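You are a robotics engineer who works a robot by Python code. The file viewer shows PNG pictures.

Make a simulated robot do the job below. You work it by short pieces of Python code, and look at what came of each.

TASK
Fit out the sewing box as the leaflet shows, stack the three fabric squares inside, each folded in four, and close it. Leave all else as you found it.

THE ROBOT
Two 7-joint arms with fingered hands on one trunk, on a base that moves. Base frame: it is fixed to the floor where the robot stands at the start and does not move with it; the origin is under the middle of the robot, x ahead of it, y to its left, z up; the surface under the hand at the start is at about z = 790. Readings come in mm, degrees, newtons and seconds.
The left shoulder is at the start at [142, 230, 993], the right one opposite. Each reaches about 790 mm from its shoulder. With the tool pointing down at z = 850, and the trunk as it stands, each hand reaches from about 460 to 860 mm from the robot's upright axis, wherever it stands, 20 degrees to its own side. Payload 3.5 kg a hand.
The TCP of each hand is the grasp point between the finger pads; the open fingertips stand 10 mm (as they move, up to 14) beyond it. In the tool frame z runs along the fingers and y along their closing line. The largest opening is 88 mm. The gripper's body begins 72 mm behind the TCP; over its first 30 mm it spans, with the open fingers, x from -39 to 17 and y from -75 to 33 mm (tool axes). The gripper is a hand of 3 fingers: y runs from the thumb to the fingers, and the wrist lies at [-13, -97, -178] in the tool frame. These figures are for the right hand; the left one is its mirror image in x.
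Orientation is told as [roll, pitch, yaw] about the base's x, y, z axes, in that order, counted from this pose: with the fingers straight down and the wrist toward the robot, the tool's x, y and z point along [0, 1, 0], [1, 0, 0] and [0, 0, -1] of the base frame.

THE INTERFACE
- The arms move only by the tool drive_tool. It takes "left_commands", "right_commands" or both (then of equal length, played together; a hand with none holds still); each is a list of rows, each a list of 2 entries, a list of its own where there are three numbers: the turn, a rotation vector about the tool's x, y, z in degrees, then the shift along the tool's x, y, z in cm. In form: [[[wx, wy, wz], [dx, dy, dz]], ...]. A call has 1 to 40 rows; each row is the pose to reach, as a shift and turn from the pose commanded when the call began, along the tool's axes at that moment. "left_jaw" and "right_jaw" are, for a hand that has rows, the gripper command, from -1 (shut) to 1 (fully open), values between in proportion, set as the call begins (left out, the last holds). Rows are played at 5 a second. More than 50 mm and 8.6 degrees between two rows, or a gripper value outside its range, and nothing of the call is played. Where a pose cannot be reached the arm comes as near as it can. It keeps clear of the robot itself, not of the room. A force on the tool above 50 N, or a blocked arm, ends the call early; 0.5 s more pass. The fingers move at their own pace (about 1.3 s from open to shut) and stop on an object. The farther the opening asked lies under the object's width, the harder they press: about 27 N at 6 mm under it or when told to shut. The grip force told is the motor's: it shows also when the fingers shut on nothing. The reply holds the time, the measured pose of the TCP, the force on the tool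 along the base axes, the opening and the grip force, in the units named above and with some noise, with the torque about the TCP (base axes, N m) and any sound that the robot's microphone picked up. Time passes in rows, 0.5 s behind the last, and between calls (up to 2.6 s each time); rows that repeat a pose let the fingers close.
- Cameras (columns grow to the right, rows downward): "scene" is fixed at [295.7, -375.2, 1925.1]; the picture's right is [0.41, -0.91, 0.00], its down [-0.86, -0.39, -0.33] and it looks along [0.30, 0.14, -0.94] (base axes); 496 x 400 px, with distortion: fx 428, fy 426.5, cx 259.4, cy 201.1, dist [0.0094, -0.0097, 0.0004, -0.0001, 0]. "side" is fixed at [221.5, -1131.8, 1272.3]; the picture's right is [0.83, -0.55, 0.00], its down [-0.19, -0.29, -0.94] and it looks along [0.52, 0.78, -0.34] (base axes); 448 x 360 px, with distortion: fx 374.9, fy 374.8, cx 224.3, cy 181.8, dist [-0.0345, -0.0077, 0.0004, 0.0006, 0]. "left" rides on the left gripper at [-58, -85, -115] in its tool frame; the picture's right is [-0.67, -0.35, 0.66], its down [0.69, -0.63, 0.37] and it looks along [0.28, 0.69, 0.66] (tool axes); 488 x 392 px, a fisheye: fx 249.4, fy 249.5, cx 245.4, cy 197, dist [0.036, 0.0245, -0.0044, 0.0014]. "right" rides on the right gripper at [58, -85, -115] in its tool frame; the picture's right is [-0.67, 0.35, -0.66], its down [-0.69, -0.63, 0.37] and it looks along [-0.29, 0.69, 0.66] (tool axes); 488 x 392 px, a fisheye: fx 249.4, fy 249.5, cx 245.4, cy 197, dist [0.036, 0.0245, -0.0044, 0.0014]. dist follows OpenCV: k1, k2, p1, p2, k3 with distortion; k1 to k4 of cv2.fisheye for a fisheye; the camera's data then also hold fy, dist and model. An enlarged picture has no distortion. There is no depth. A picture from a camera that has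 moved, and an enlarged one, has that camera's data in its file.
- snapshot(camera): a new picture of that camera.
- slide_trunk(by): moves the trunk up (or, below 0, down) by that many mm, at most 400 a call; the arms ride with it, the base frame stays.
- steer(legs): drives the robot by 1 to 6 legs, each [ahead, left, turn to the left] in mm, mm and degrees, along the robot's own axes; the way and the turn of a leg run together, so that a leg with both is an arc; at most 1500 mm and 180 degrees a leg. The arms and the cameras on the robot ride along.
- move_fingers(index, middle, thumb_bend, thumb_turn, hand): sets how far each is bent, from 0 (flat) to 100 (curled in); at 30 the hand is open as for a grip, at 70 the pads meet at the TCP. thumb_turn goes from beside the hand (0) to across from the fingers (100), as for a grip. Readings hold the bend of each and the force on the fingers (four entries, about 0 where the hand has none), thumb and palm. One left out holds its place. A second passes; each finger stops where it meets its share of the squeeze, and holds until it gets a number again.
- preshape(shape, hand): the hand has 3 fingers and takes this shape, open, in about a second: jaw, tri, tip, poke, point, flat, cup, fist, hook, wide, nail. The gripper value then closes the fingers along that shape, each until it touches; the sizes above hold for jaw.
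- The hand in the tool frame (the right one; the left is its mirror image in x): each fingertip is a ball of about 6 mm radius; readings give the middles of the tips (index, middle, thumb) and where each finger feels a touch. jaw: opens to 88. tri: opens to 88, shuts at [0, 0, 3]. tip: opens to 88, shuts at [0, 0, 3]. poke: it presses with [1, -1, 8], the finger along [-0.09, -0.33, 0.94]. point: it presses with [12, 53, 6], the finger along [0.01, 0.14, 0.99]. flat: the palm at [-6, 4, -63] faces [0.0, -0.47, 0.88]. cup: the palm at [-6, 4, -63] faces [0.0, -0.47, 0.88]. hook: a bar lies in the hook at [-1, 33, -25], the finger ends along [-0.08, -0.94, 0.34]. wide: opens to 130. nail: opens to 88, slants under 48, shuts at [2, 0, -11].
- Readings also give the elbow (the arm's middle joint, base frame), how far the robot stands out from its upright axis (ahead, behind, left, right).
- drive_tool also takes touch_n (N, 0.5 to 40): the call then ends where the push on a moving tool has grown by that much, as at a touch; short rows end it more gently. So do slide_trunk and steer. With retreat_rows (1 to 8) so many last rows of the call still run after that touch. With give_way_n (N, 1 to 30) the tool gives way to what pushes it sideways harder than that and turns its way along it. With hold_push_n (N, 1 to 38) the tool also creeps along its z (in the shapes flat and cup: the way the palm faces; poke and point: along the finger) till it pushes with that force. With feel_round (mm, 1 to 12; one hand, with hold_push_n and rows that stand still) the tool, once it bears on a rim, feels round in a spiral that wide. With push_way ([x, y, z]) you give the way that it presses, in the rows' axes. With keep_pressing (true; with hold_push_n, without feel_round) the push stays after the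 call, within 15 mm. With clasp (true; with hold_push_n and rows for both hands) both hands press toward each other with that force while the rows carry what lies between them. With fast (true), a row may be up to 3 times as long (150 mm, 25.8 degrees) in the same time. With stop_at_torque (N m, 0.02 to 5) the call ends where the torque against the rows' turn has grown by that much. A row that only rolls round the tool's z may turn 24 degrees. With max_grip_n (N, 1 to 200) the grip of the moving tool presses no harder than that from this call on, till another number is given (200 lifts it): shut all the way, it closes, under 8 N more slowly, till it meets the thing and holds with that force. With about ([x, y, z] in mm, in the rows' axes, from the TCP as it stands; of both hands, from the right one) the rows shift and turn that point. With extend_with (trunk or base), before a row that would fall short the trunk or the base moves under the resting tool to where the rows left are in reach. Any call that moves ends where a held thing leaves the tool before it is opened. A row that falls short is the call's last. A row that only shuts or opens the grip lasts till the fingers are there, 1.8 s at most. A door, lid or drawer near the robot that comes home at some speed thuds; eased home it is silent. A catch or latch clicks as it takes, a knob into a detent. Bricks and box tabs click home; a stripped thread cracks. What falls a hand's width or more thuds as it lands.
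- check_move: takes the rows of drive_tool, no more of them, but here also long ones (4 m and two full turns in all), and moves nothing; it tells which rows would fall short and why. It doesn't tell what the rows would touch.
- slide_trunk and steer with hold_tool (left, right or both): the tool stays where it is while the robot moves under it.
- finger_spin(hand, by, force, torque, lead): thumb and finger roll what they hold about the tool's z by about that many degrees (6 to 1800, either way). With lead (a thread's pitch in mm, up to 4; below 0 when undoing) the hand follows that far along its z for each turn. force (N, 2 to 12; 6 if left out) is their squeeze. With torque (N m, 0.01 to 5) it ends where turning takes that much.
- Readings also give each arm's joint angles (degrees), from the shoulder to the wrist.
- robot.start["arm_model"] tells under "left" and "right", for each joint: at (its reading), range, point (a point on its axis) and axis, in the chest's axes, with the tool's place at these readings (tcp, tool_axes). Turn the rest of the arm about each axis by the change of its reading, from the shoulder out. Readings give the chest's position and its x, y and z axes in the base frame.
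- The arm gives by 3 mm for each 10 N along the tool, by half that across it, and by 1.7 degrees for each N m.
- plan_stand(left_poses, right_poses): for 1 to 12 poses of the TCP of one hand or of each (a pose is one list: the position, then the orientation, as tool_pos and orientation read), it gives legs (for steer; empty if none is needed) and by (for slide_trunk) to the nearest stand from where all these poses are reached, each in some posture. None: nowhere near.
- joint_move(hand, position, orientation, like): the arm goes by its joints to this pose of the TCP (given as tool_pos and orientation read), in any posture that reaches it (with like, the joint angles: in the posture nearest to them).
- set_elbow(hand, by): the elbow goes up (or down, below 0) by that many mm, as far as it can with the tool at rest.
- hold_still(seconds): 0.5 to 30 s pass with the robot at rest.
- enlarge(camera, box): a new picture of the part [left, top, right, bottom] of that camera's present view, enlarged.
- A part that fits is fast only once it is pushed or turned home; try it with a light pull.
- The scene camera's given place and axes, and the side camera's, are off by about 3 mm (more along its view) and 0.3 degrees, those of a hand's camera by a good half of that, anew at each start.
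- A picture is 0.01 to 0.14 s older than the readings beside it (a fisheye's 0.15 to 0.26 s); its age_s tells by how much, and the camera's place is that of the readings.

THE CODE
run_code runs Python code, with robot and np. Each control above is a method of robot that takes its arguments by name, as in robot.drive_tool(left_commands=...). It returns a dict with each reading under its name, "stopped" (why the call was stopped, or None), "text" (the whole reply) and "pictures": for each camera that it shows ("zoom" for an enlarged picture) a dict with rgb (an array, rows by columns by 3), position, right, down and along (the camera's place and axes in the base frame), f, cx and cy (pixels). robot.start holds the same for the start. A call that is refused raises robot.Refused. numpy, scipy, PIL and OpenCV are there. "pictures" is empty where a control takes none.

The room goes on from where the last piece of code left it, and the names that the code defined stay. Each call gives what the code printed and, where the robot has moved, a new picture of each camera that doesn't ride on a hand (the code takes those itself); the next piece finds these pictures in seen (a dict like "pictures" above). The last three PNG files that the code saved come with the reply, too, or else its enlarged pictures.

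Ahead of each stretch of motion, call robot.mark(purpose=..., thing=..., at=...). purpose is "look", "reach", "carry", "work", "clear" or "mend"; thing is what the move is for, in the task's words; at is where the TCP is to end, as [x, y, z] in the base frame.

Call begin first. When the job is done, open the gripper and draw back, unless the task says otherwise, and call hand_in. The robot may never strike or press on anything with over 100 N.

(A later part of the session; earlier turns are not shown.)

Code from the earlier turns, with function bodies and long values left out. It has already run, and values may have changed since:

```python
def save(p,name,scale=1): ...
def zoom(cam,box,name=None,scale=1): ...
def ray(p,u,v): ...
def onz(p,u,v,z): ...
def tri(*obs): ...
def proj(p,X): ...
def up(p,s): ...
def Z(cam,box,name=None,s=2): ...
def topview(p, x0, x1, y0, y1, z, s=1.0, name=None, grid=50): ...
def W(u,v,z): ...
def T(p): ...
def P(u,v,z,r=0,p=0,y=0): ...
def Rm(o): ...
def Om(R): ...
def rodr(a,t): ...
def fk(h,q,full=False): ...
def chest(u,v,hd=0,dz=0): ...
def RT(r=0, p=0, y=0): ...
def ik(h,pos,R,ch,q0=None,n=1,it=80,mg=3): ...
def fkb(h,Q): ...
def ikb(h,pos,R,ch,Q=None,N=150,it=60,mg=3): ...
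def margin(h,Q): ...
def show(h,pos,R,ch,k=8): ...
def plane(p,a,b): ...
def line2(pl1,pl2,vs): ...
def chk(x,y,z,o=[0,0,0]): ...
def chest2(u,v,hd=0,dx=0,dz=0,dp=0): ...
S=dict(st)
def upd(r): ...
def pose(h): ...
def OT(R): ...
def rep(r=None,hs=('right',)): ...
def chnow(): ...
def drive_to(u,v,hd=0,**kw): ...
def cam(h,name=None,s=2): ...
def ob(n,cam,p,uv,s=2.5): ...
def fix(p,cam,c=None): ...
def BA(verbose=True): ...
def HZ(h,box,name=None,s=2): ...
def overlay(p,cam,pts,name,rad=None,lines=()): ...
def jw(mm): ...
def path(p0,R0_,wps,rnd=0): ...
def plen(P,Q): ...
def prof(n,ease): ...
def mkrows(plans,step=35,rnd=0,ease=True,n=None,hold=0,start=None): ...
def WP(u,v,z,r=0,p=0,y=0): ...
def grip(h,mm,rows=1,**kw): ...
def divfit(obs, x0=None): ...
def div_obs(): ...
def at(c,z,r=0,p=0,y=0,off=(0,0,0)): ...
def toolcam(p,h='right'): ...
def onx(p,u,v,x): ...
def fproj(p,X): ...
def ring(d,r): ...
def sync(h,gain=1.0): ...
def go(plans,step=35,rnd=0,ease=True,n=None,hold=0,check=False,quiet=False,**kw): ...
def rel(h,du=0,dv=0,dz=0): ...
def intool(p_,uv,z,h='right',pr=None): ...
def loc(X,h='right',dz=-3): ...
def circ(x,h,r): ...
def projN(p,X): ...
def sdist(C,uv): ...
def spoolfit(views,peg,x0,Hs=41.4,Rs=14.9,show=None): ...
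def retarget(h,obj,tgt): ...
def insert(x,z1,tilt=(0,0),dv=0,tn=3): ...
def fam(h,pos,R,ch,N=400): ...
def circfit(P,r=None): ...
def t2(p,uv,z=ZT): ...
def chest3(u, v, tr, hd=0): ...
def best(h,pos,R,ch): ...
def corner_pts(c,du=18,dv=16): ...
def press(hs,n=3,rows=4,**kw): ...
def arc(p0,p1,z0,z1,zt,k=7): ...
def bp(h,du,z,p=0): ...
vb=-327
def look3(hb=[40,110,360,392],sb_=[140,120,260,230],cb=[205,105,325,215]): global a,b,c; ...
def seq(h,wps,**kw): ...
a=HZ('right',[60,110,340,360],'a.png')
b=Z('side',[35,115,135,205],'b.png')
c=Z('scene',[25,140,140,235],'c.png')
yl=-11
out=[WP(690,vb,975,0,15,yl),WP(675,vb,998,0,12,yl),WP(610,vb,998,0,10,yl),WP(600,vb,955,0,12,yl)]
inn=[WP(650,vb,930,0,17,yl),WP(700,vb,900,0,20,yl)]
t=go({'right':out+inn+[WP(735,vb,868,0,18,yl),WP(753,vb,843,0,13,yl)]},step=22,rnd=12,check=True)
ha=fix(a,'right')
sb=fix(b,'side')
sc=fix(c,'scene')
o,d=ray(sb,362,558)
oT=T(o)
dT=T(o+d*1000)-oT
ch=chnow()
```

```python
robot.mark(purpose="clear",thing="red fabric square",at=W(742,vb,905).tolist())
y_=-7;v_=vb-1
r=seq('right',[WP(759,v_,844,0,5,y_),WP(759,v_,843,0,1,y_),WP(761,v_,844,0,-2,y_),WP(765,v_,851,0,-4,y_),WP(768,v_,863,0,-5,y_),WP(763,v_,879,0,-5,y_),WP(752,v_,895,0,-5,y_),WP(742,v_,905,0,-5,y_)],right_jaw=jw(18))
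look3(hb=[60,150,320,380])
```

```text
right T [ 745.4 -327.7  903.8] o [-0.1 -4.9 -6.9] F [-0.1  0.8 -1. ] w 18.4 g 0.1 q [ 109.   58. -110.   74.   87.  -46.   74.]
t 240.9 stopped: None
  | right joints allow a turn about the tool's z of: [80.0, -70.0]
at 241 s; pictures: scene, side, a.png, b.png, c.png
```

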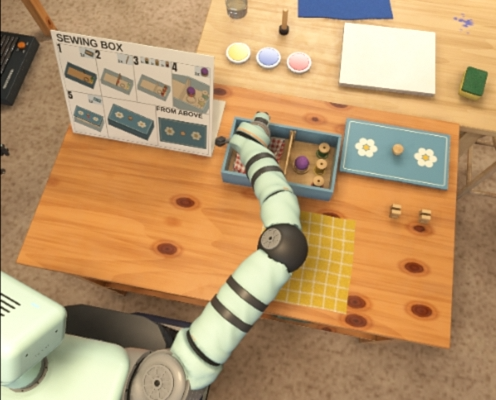

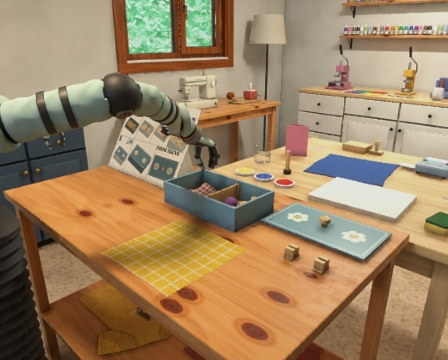

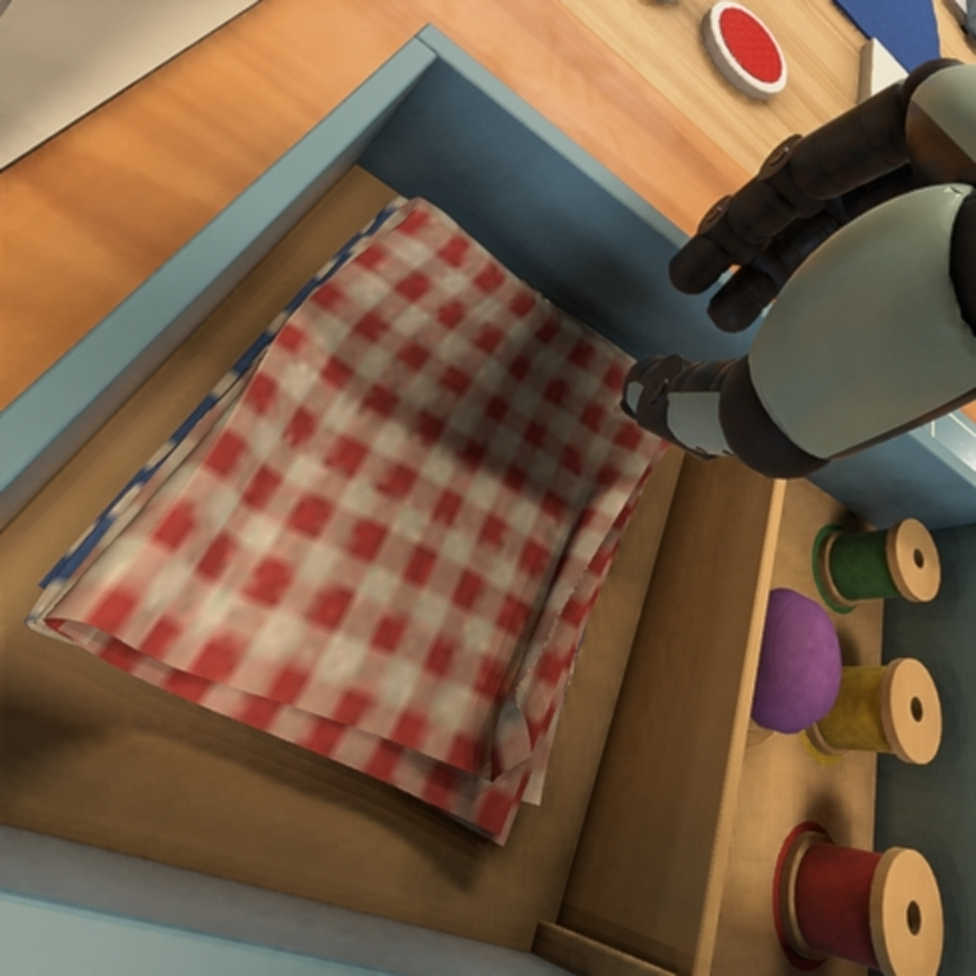

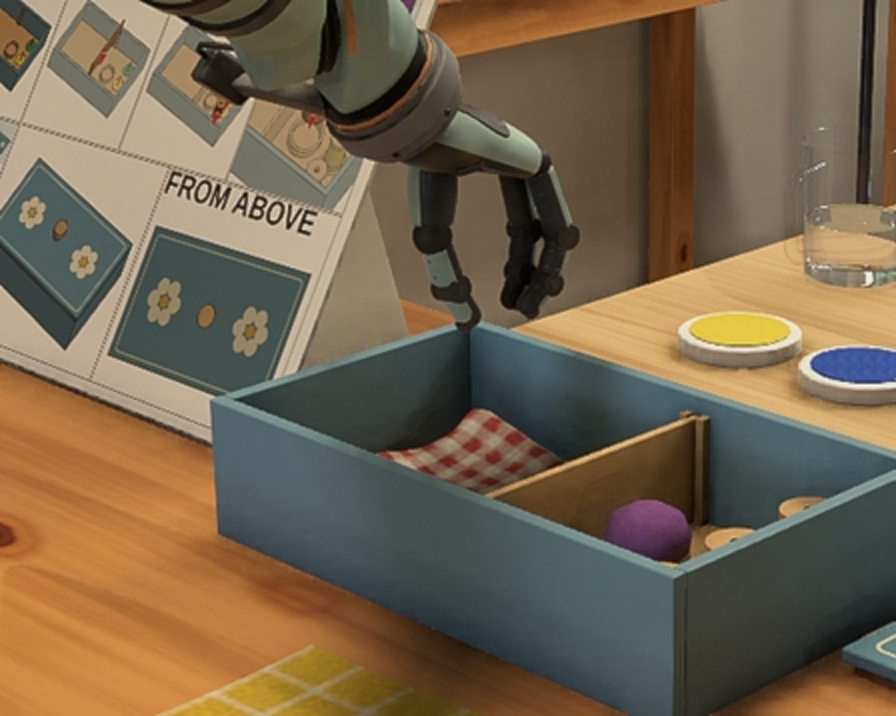

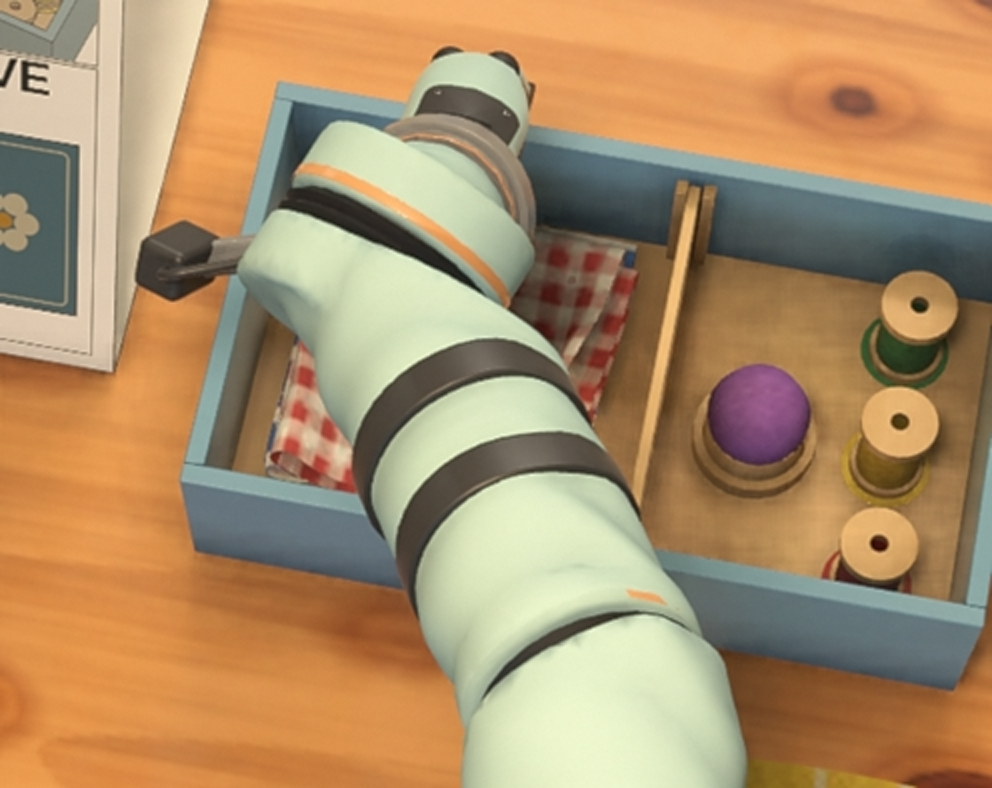

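```python
a=Z('scene',[235,195,375,320],'a.png')
def bestL(pos,R,ch):
    en,Q,el=ikb('left',pos,R,ch,N=80,it=50);ok=(en<1)&(Q[:,5]<0)&(Q[:,2]<20)&(Q[:,0]>10)&(Q[:,4]>-10)&(el[:,2]>900)
    return int(margin('left',Q[ok]).max()) if ok.any() else -1
YP={'left':(458.4,-409.7),'right':(463,-593.3)}
def f1(h): return [WP(*YP[h],800),WP(*YP[h],915),WP(YP[h][0]+125,YP[h][1],935),WP(YP[h][0]-3,YP[h][1],815,0,-35,0),WP(YP[h][0]-42,YP[h][1],835,0,-30,0)]
for st in [(-69,-450,95),(-40,-450,95),(-40,-420,95),(0,-430,95),(30,-430,95)]:
    ch=chest3(*st);print(st,'L',[bestL(*p,ch) for p in f1('left')],'R',[best('right',*p,ch) for p in f1('right')])
P2=[WP(508,-501,801,0,0,-89),WP(508,-501,940,0,0,-89),WP(590,-333,950,0,12,5),WP(700,-333,900,0,20,5),WP(762,-333,858,0,9,5)]
P3=[WP(815,-715,822,0,0,0),WP(815,-715,822,0,-20,0),WP(815,-715,900,0,-20,0),WP(722,-395,900,0,0,0),WP(722,-395,900,0,-20,0)]
for st in [(30,-450,95),(30,-420,95),(40,-480,95),(45,-450,95),(45,-450,60)]:
    ch=chest3(*st);print(st,'L',[bestL(*p,ch) for p in P2],'R',[best('right',*p,ch) for p in P3])
```

```text
(-69, -450, 95) L [41, 35, 58, 31, 21] R [33, 28, 61, 23, 13]
(-40, -450, 95) L [35, 29, 59, 26, 17] R [27, 21, 53, 18, 8]
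(-40, -420, 95) L [39, 32, 54, 30, 21] R [26, 20, 51, 16, 6]
(0, -430, 95) L [29, 23, 51, 23, 15] R [17, 11, 41, 10, -1]
(30, -430, 95) L [24, 18, 43, 20, 12] R [12, 5, 33, 6, -1]
(30, -450, 95) L [55, 50, 46, 45, 15] R [-1, 40, 50, 31, 40]
(30, -420, 95) L [50, 50, 48, 40, -1] R [-1, 38, 48, 39, 46]
(40, -480, 95) L [50, 45, 41, 53, 35] R [-1, 47, 56, 24, 35]
(45, -450, 95) L [52, 47, 42, 53, 35] R [-1, 49, 57, 35, 42]
(45, -450, 60) L [43, 42, 38, 54, 51] R [40, 65, 69, 43, 48]
at 241 s; pictures: a.png
```

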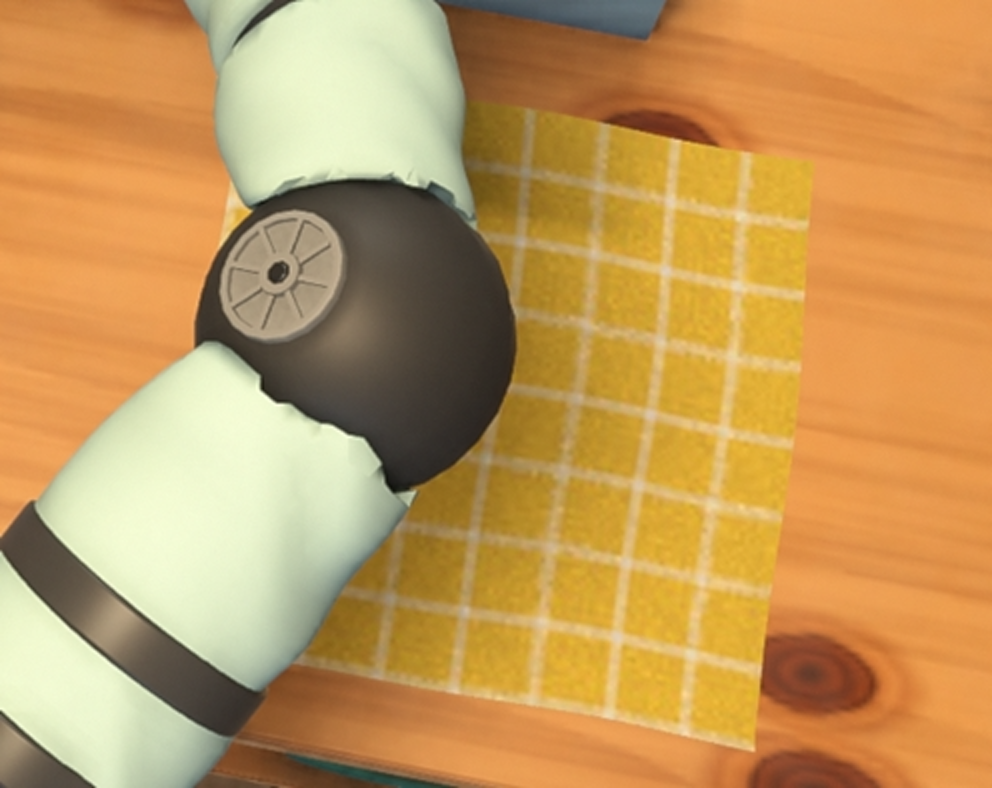

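```python
robot.mark(purpose="reach",thing="yellow fabric square",at=W(*YP['right'],800).tolist())
r=drive_to(-60,-460);sync('left');sync('right');rep(r,('left','right'))
a=Z('scene',[235,195,375,320],'a.png')
b=Z('side',[90,205,260,305],'b.png')
```

```text
base [ -58.9 -463.2    0. ] 13.6
left T [450.5 -83.6 895.8] o [-0.  -9.8 10.2] F [-0.  -0.2  0.2] w 32.9 g 0.1 q [ 67. 102. -69. 126.  57. -57.  95.]
right T [ 656.  -730.5  906. ] o [-0.1 -4.9 -6.7] F [-0.2  0.5 -0.8] w 18.4 g 0.0 q [ 109.   58. -110.   74.   87.  -46.   74.]
t 243.9 stopped: None
at 244 s; pictures: scene, side, a.png, b.png
```

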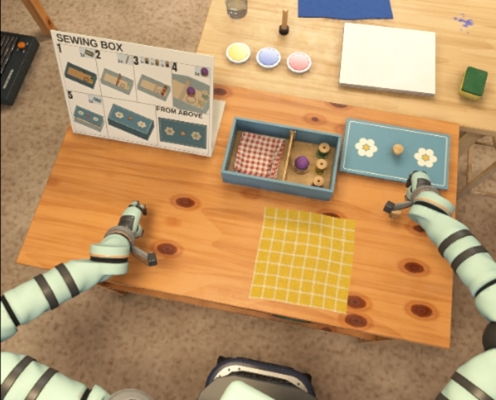

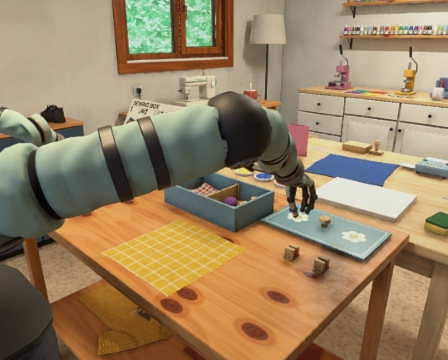

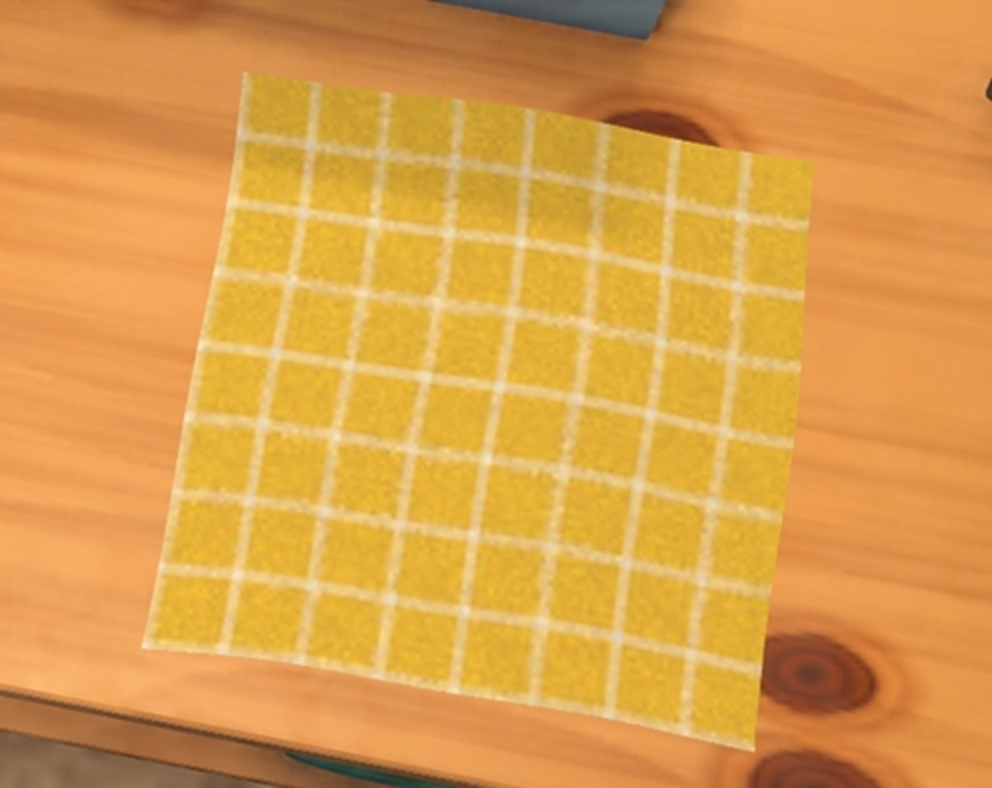

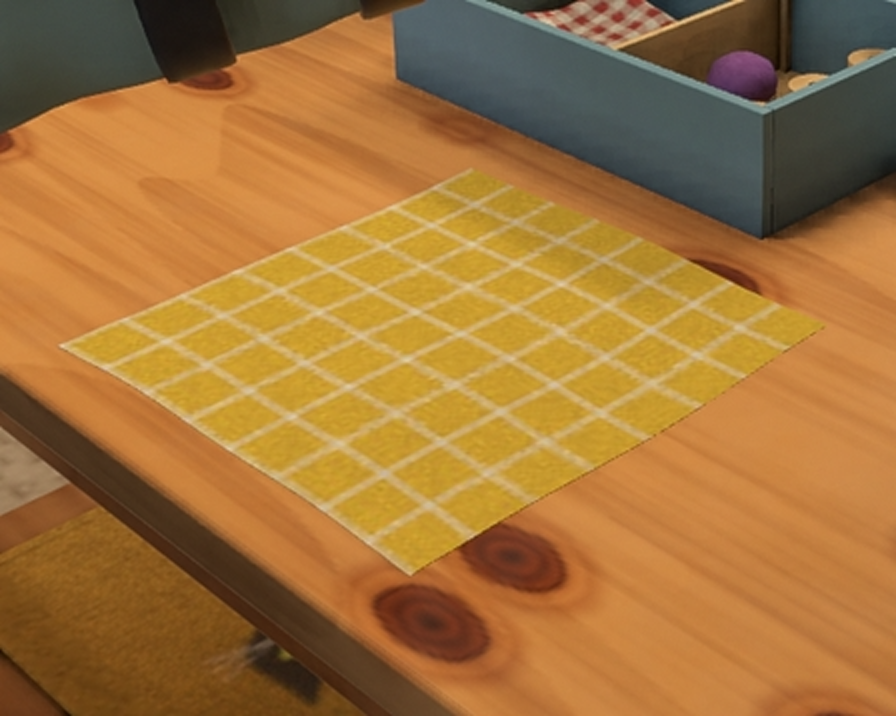

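```python
sa=fix(a,'scene');Py={k:t2(sa,uv,792) for k,uv in dict(FL=(245,71),FR=(814,161),NR=(755,751),NL=(141,647),f1=(316,82),n1=(226,653),f7=(748,152),n7=(686,736)).items()};print(Py)
YP={'left':(Py['f1']+Py['n1'])/2+[0,-2],'right':(Py['f7']+Py['n7'])/2+[0,4]};d=YP['left']-YP['right'];yy=np.degrees(np.arctan2(d[1],d[0]))-90;print(YP,yy,np.linalg.norm(d))
pl={'left':[WP(470,-330,880,0,-2,4),WP(*YP['left'],845,0,0,yy),WP(*YP['left'],814,0,0,yy)],
    'right':[WP(520,-640,890,0,-2,-1),WP(*YP['right'],845,0,0,yy),WP(*YP['right'],814,0,0,yy)]}
t=go(pl,step=36,rnd=20,check=True)
if t.startswith('every'):
    r=go(pl,step=36,rnd=20,left_jaw=jw(34),right_jaw=jw(34))
    a=HZ('right',[60,110,340,360],'a.png');b=HZ('left',[148,110,428,360],'b.png')
```

```text
{'FL': array([ 584.8, -373.2]), 'FR': array([ 590.5, -626.4]), 'NR': array([ 335.5, -631.3]), 'NL': array([ 329.5, -377. ]), 'f1': array([ 585.7, -405.1]), 'n1': array([ 333.6, -412. ]), 'f7': array([ 589.2, -597.4]), 'n7': array([ 336.1, -602.9])}
{'left': array([ 459.6, -410.6]), 'right': array([ 462.6, -596.1])} 0.9223160306175515 185.61843045726138
12 rows: every row is in reach
left T [ 460.2 -410.9  813.6] o [-0.2 -0.2  0.9] F [0.3 0.5 0.3] w 32.9 g 0.1 q [  81.   42.  -77.  111.   69. -100.  122.]
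right T [ 461.3 -596.8  812.1] o [ 0.1 -0.2  1. ] F [-0.9 -0.5  0.9] w 33.3 g 0.0 q [ 107.   56. -113.  118.   60.  -67.  126.]
t 247.1 stopped: None
  | left joints allow a turn about the tool's z of: [310.0, -40.0]
  | right joints allow a turn about the tool's z of: [50.0, -60.0]
at 247 s; pictures: scene, side, a.png, b.png
```

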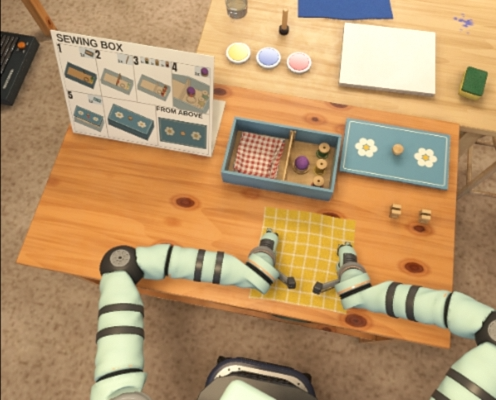

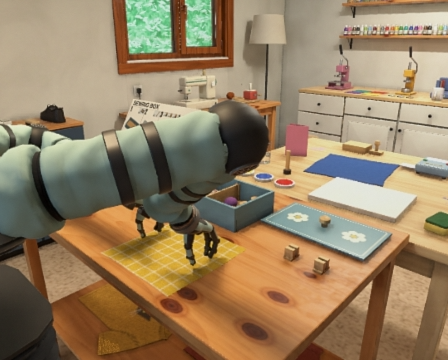

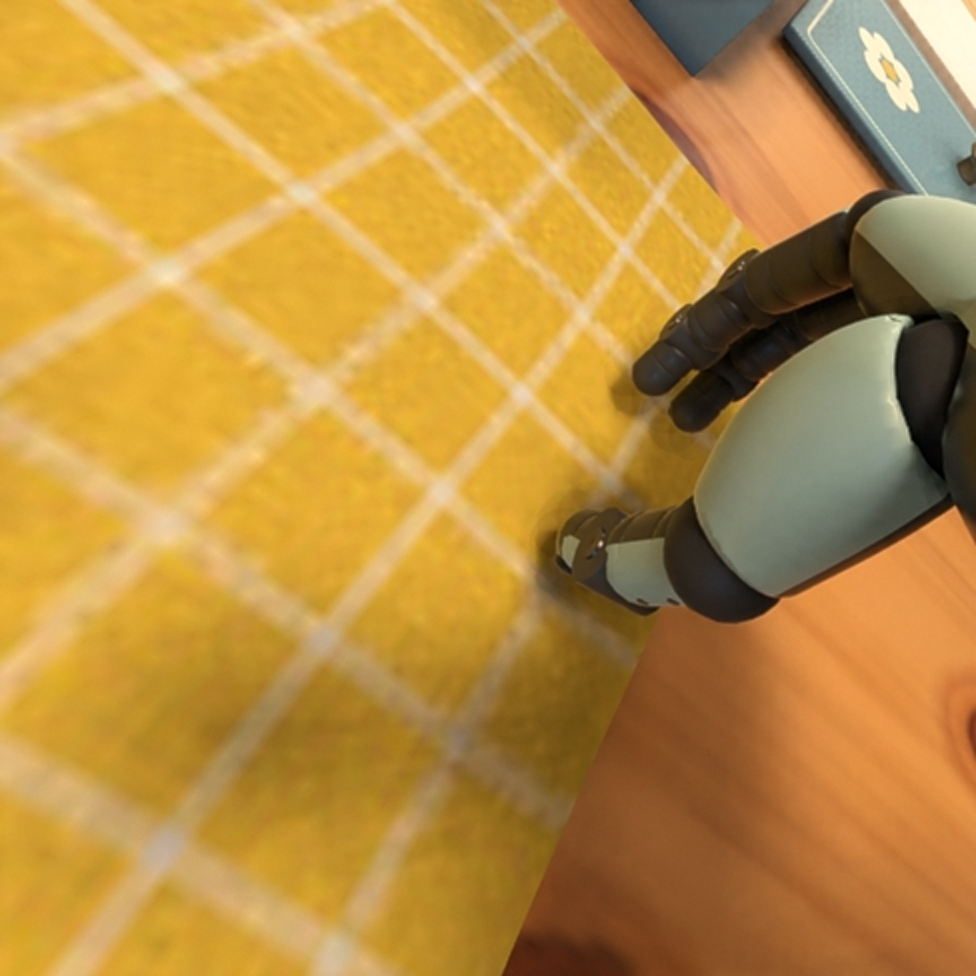

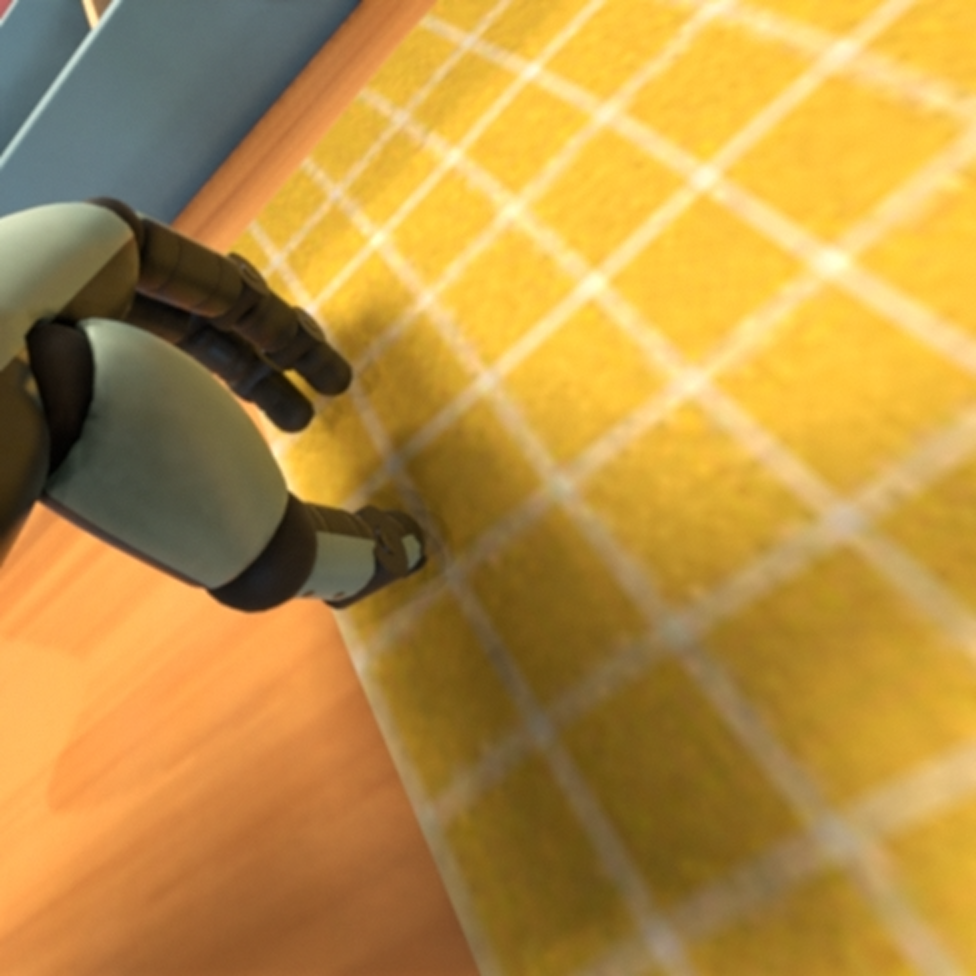

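```python
r=go({h:[WP(*YP[h],801.5,0,0,yy)] for h in YP},n=3)
r=press(['left','right'],3.5,3)
r=press(['left','right'],3.5,8,left_jaw=-1,right_jaw=-1,max_grip_n=7)
a=HZ('right',[100,130,340,350],'a.png');b=HZ('left',[148,130,388,350],'b.png')
c=Z('side',[90,205,260,305],'c.png')
```

```text
left T [ 461.3 -410.5  800. ] o [-0.1 -0.3  1. ] F [-1.1 -0.5  0.1] w 32.9 g 0.0 q [ 80.  42. -77. 110.  67. -99. 122.]
right T [ 461.9 -595.5  799.9] o [ 0.  -0.2  1. ] F [-0.3 -1.   0.1] w 33.3 g 0.0 q [ 106.   55. -113.  117.   58.  -67.  126.]
t 248.0 stopped: None
  | left joints allow a turn about the tool's z of: [310.0, -40.0]
  | right joints allow a turn about the tool's z of: [50.0, -360.0]
left T [ 460.9 -410.4  799.6] o [-0.2 -0.3  0.9] F [0.2 0.4 2.5] w 33.5 g 0.1 q [ 80.  41. -77. 110.  66. -99. 122.]
right T [ 462.  -595.4  800.6] o [-0.1 -0.4  1.1] F [ 0.5 -1.4  2.7] w 33.4 g 0.1 q [ 105.   55. -113.  117.   58.  -67.  127.]
t 248.8 stopped: None
  | left joints allow a turn about the tool's z of: [310.0, -40.0]
  | right joints allow a turn about the tool's z of: [50.0, -360.0]
left [[-5.2, 23.0, 3.2], [9.6, 22.9, 3.6], [0.1, -24.1, 2.9]] [0.0, 0.0, 0.1, 0.0, 0.1, 0.0]
right [[5.2, 23.0, 4.1], [-9.3, 23.3, 2.5], [0.0, -23.6, 1.9]] [0.1, 0.0, 0.0, 0.0, 0.0, 0.1]
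left T [ 460.  -410.2  801.7] o [-0.2 -0.3  0.9] F [-1.4 -0.4  4.6] w 0.0 g 7.5 q [ 80.  41. -77. 110.  67. -99. 122.]
right T [ 461.9 -595.   801. ] o [-0.1 -0.4  1.1] F [0.  1.  5.7] w 0.1 g 7.0 q [ 105.   55. -113.  117.   58.  -67.  126.]
t 250.9 stopped: None
  | left joints allow a turn about the tool's z of: [310.0, -40.0]
  | right joints allow a turn about the tool's z of: [50.0, -360.0]
left [[-6.4, 4.1, 3.0], [9.6, 1.9, 3.9], [0.2, -7.0, 3.9]] [0.0, 0.0, 0.0, 0.0, 0.0, 0.1]
right [[5.2, 1.0, 3.4], [-9.7, 0.0, 3.9], [0.4, -9.9, 3.5]] [0.0, 0.1, 0.1, 0.0, 0.0, 0.1]
at 251 s; pictures: scene, side, a.png, b.png, c.png
```

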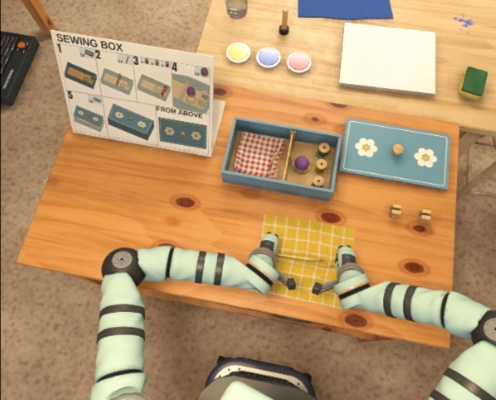

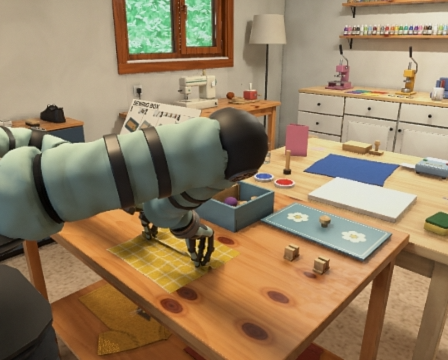

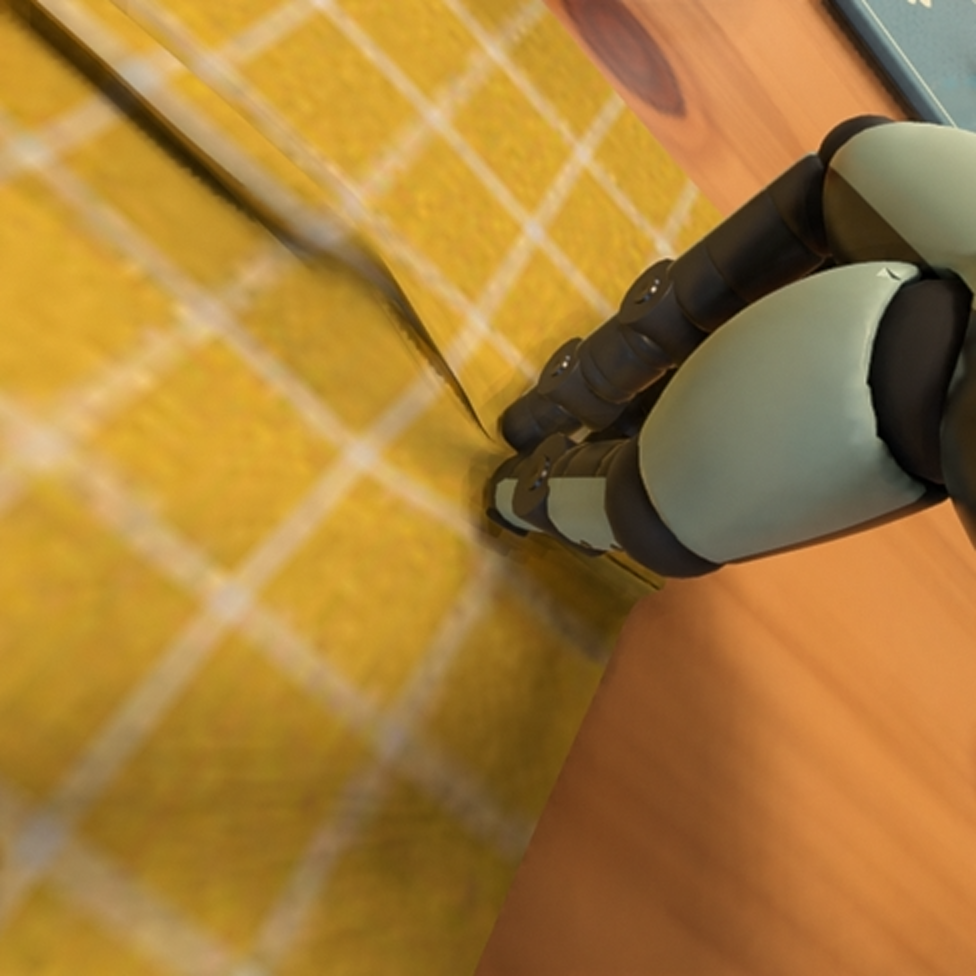

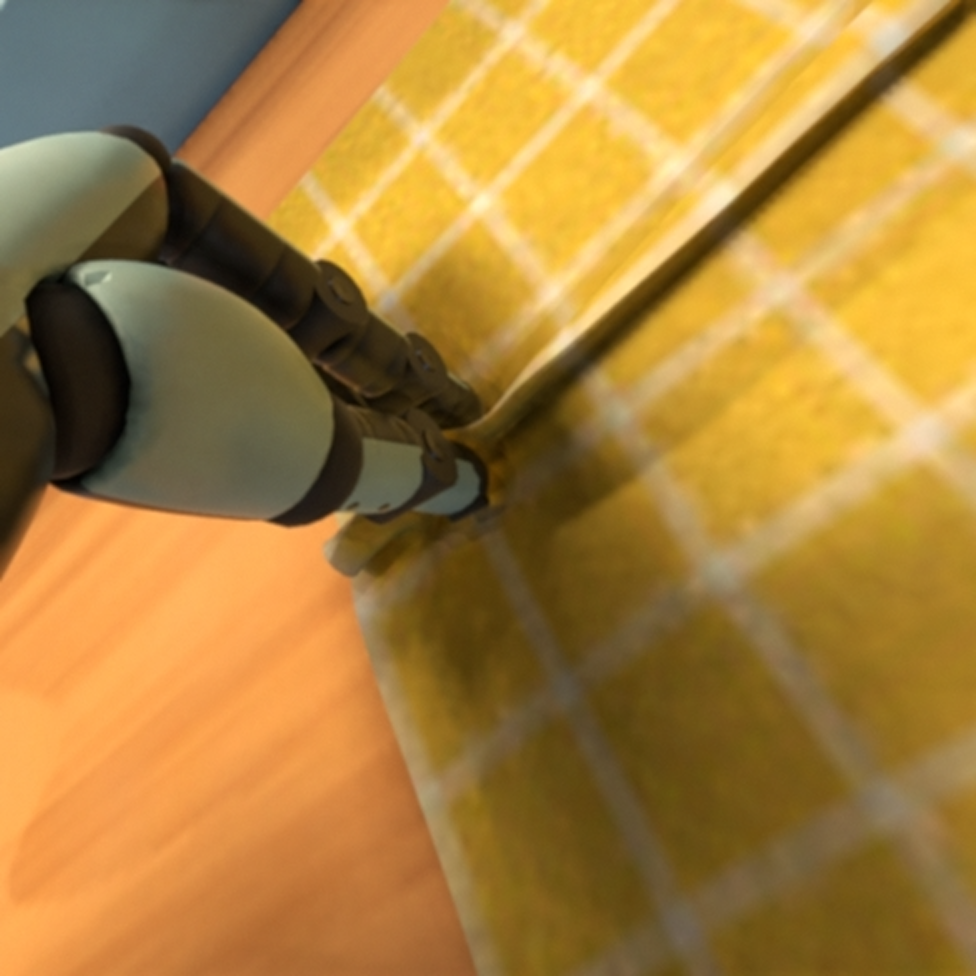

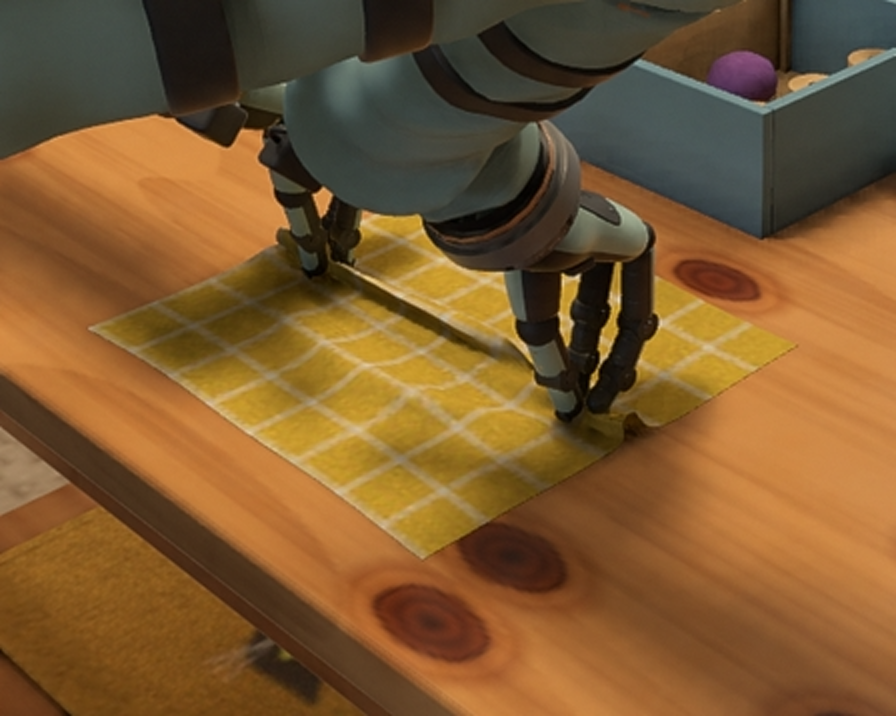

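```python
a=HZ('right',[190,200,280,290],'a.png');b=HZ('left',[208,200,298,290],'b.png')
c=Z('side',[175,240,230,280],'c.png')
```

```text
at 251 s; pictures: a.png, b.png, c.png
```

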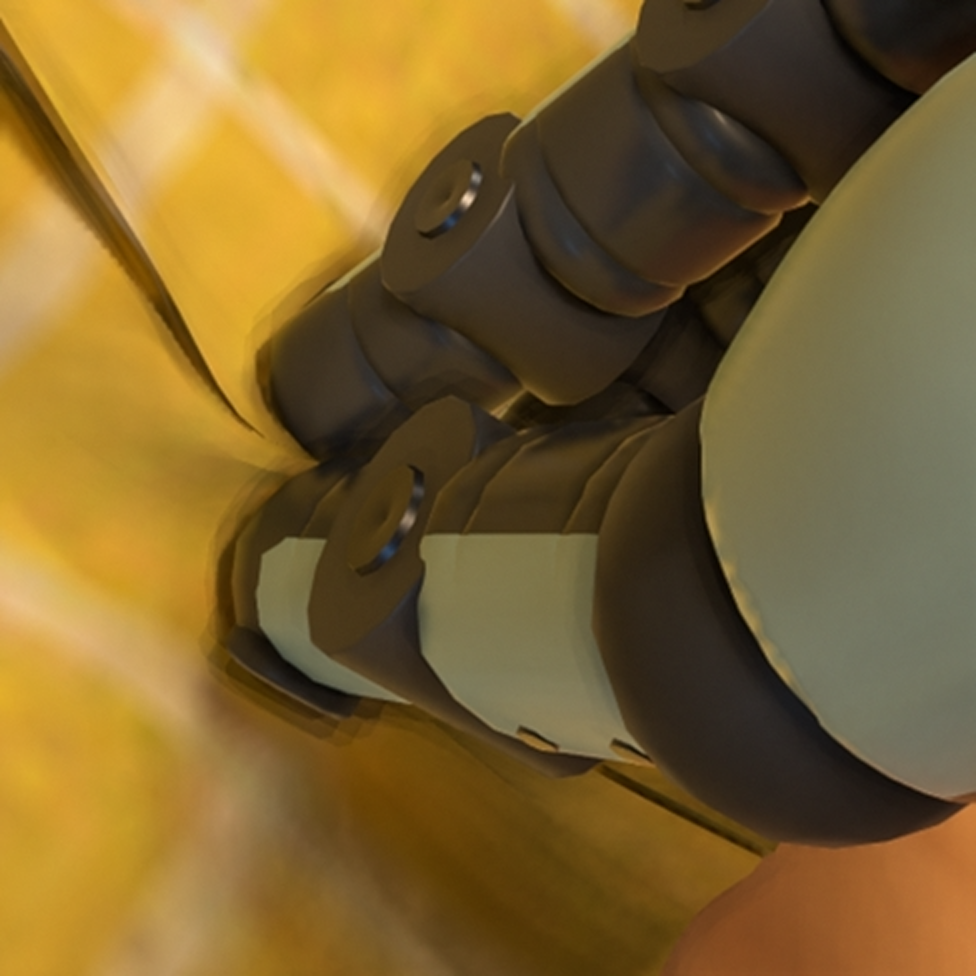

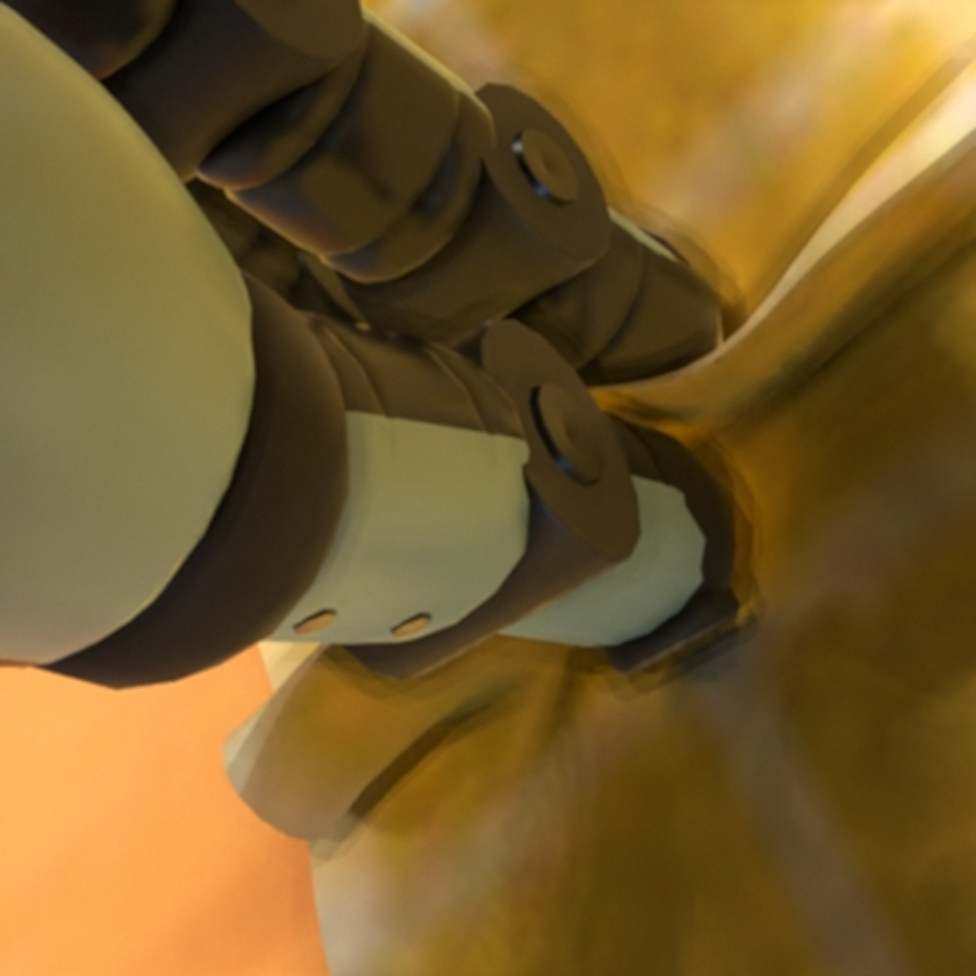

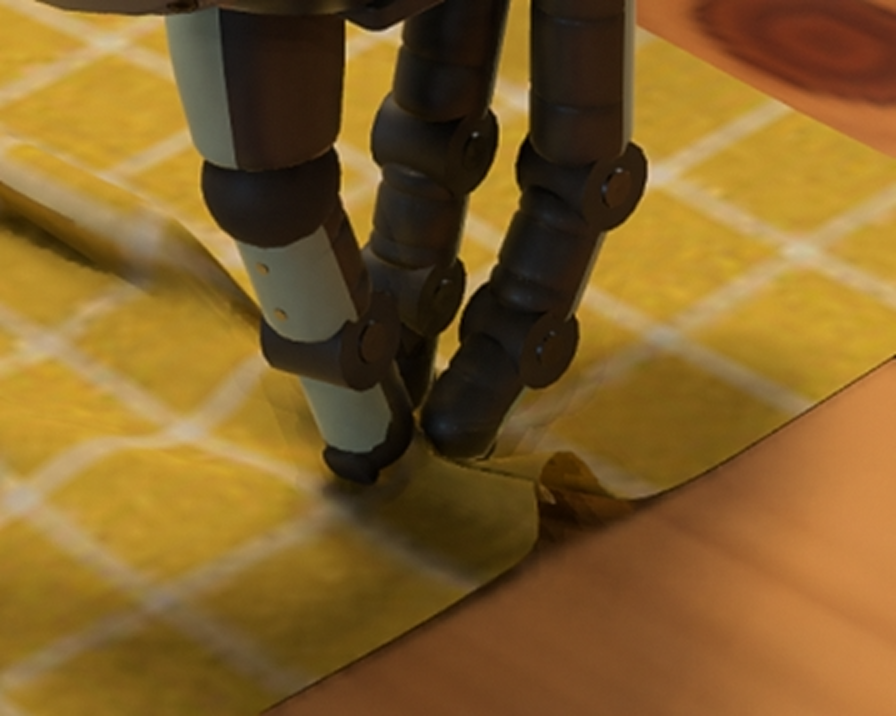

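```python
robot.mark(purpose="work",thing="yellow fabric square (first fold)",at=W(YP['right'][0]+120,YP['right'][1],935).tolist())
r=go({h:[WP(*YP[h],820,0,0,yy)] for h in YP},n=3)
for h in YP: print(S[h+'_fingertips'])
a=HZ('right',[100,130,340,350],'a.png');b=HZ('left',[148,130,388,350],'b.png')
c=Z('side',[120,215,250,300],'c.png')
```

```text
left T [ 460.2 -411.   818.3] o [0.4 0.  1. ] F [ 1.2 -0.4  0.7] w 0.0 g 7.4 q [  82.   42.  -76.  111.   70. -102.  123.]
right T [ 463.4 -596.4  820. ] o [-0.1  0.4  1.1] F [-0.5  0.5  0.3] w 0.1 g 7.0 q [ 108.   57. -112.  118.   62.  -67.  124.]
t 252.5 stopped: None
  | left joints allow a turn about the tool's z of: [190.0, -40.0]
  | right joints allow a turn about the tool's z of: [50.0, -60.0]
[[-8.1, 3.9, 4.1], [9.6, 1.9, 3.9], [-0.1, -5.7, 3.6]]
[[4.6, -0.3, 2.0], [-9.4, -0.6, 3.7], [0.4, -9.1, 3.3]]
at 252 s; pictures: scene, side, a.png, b.png, c.png
```

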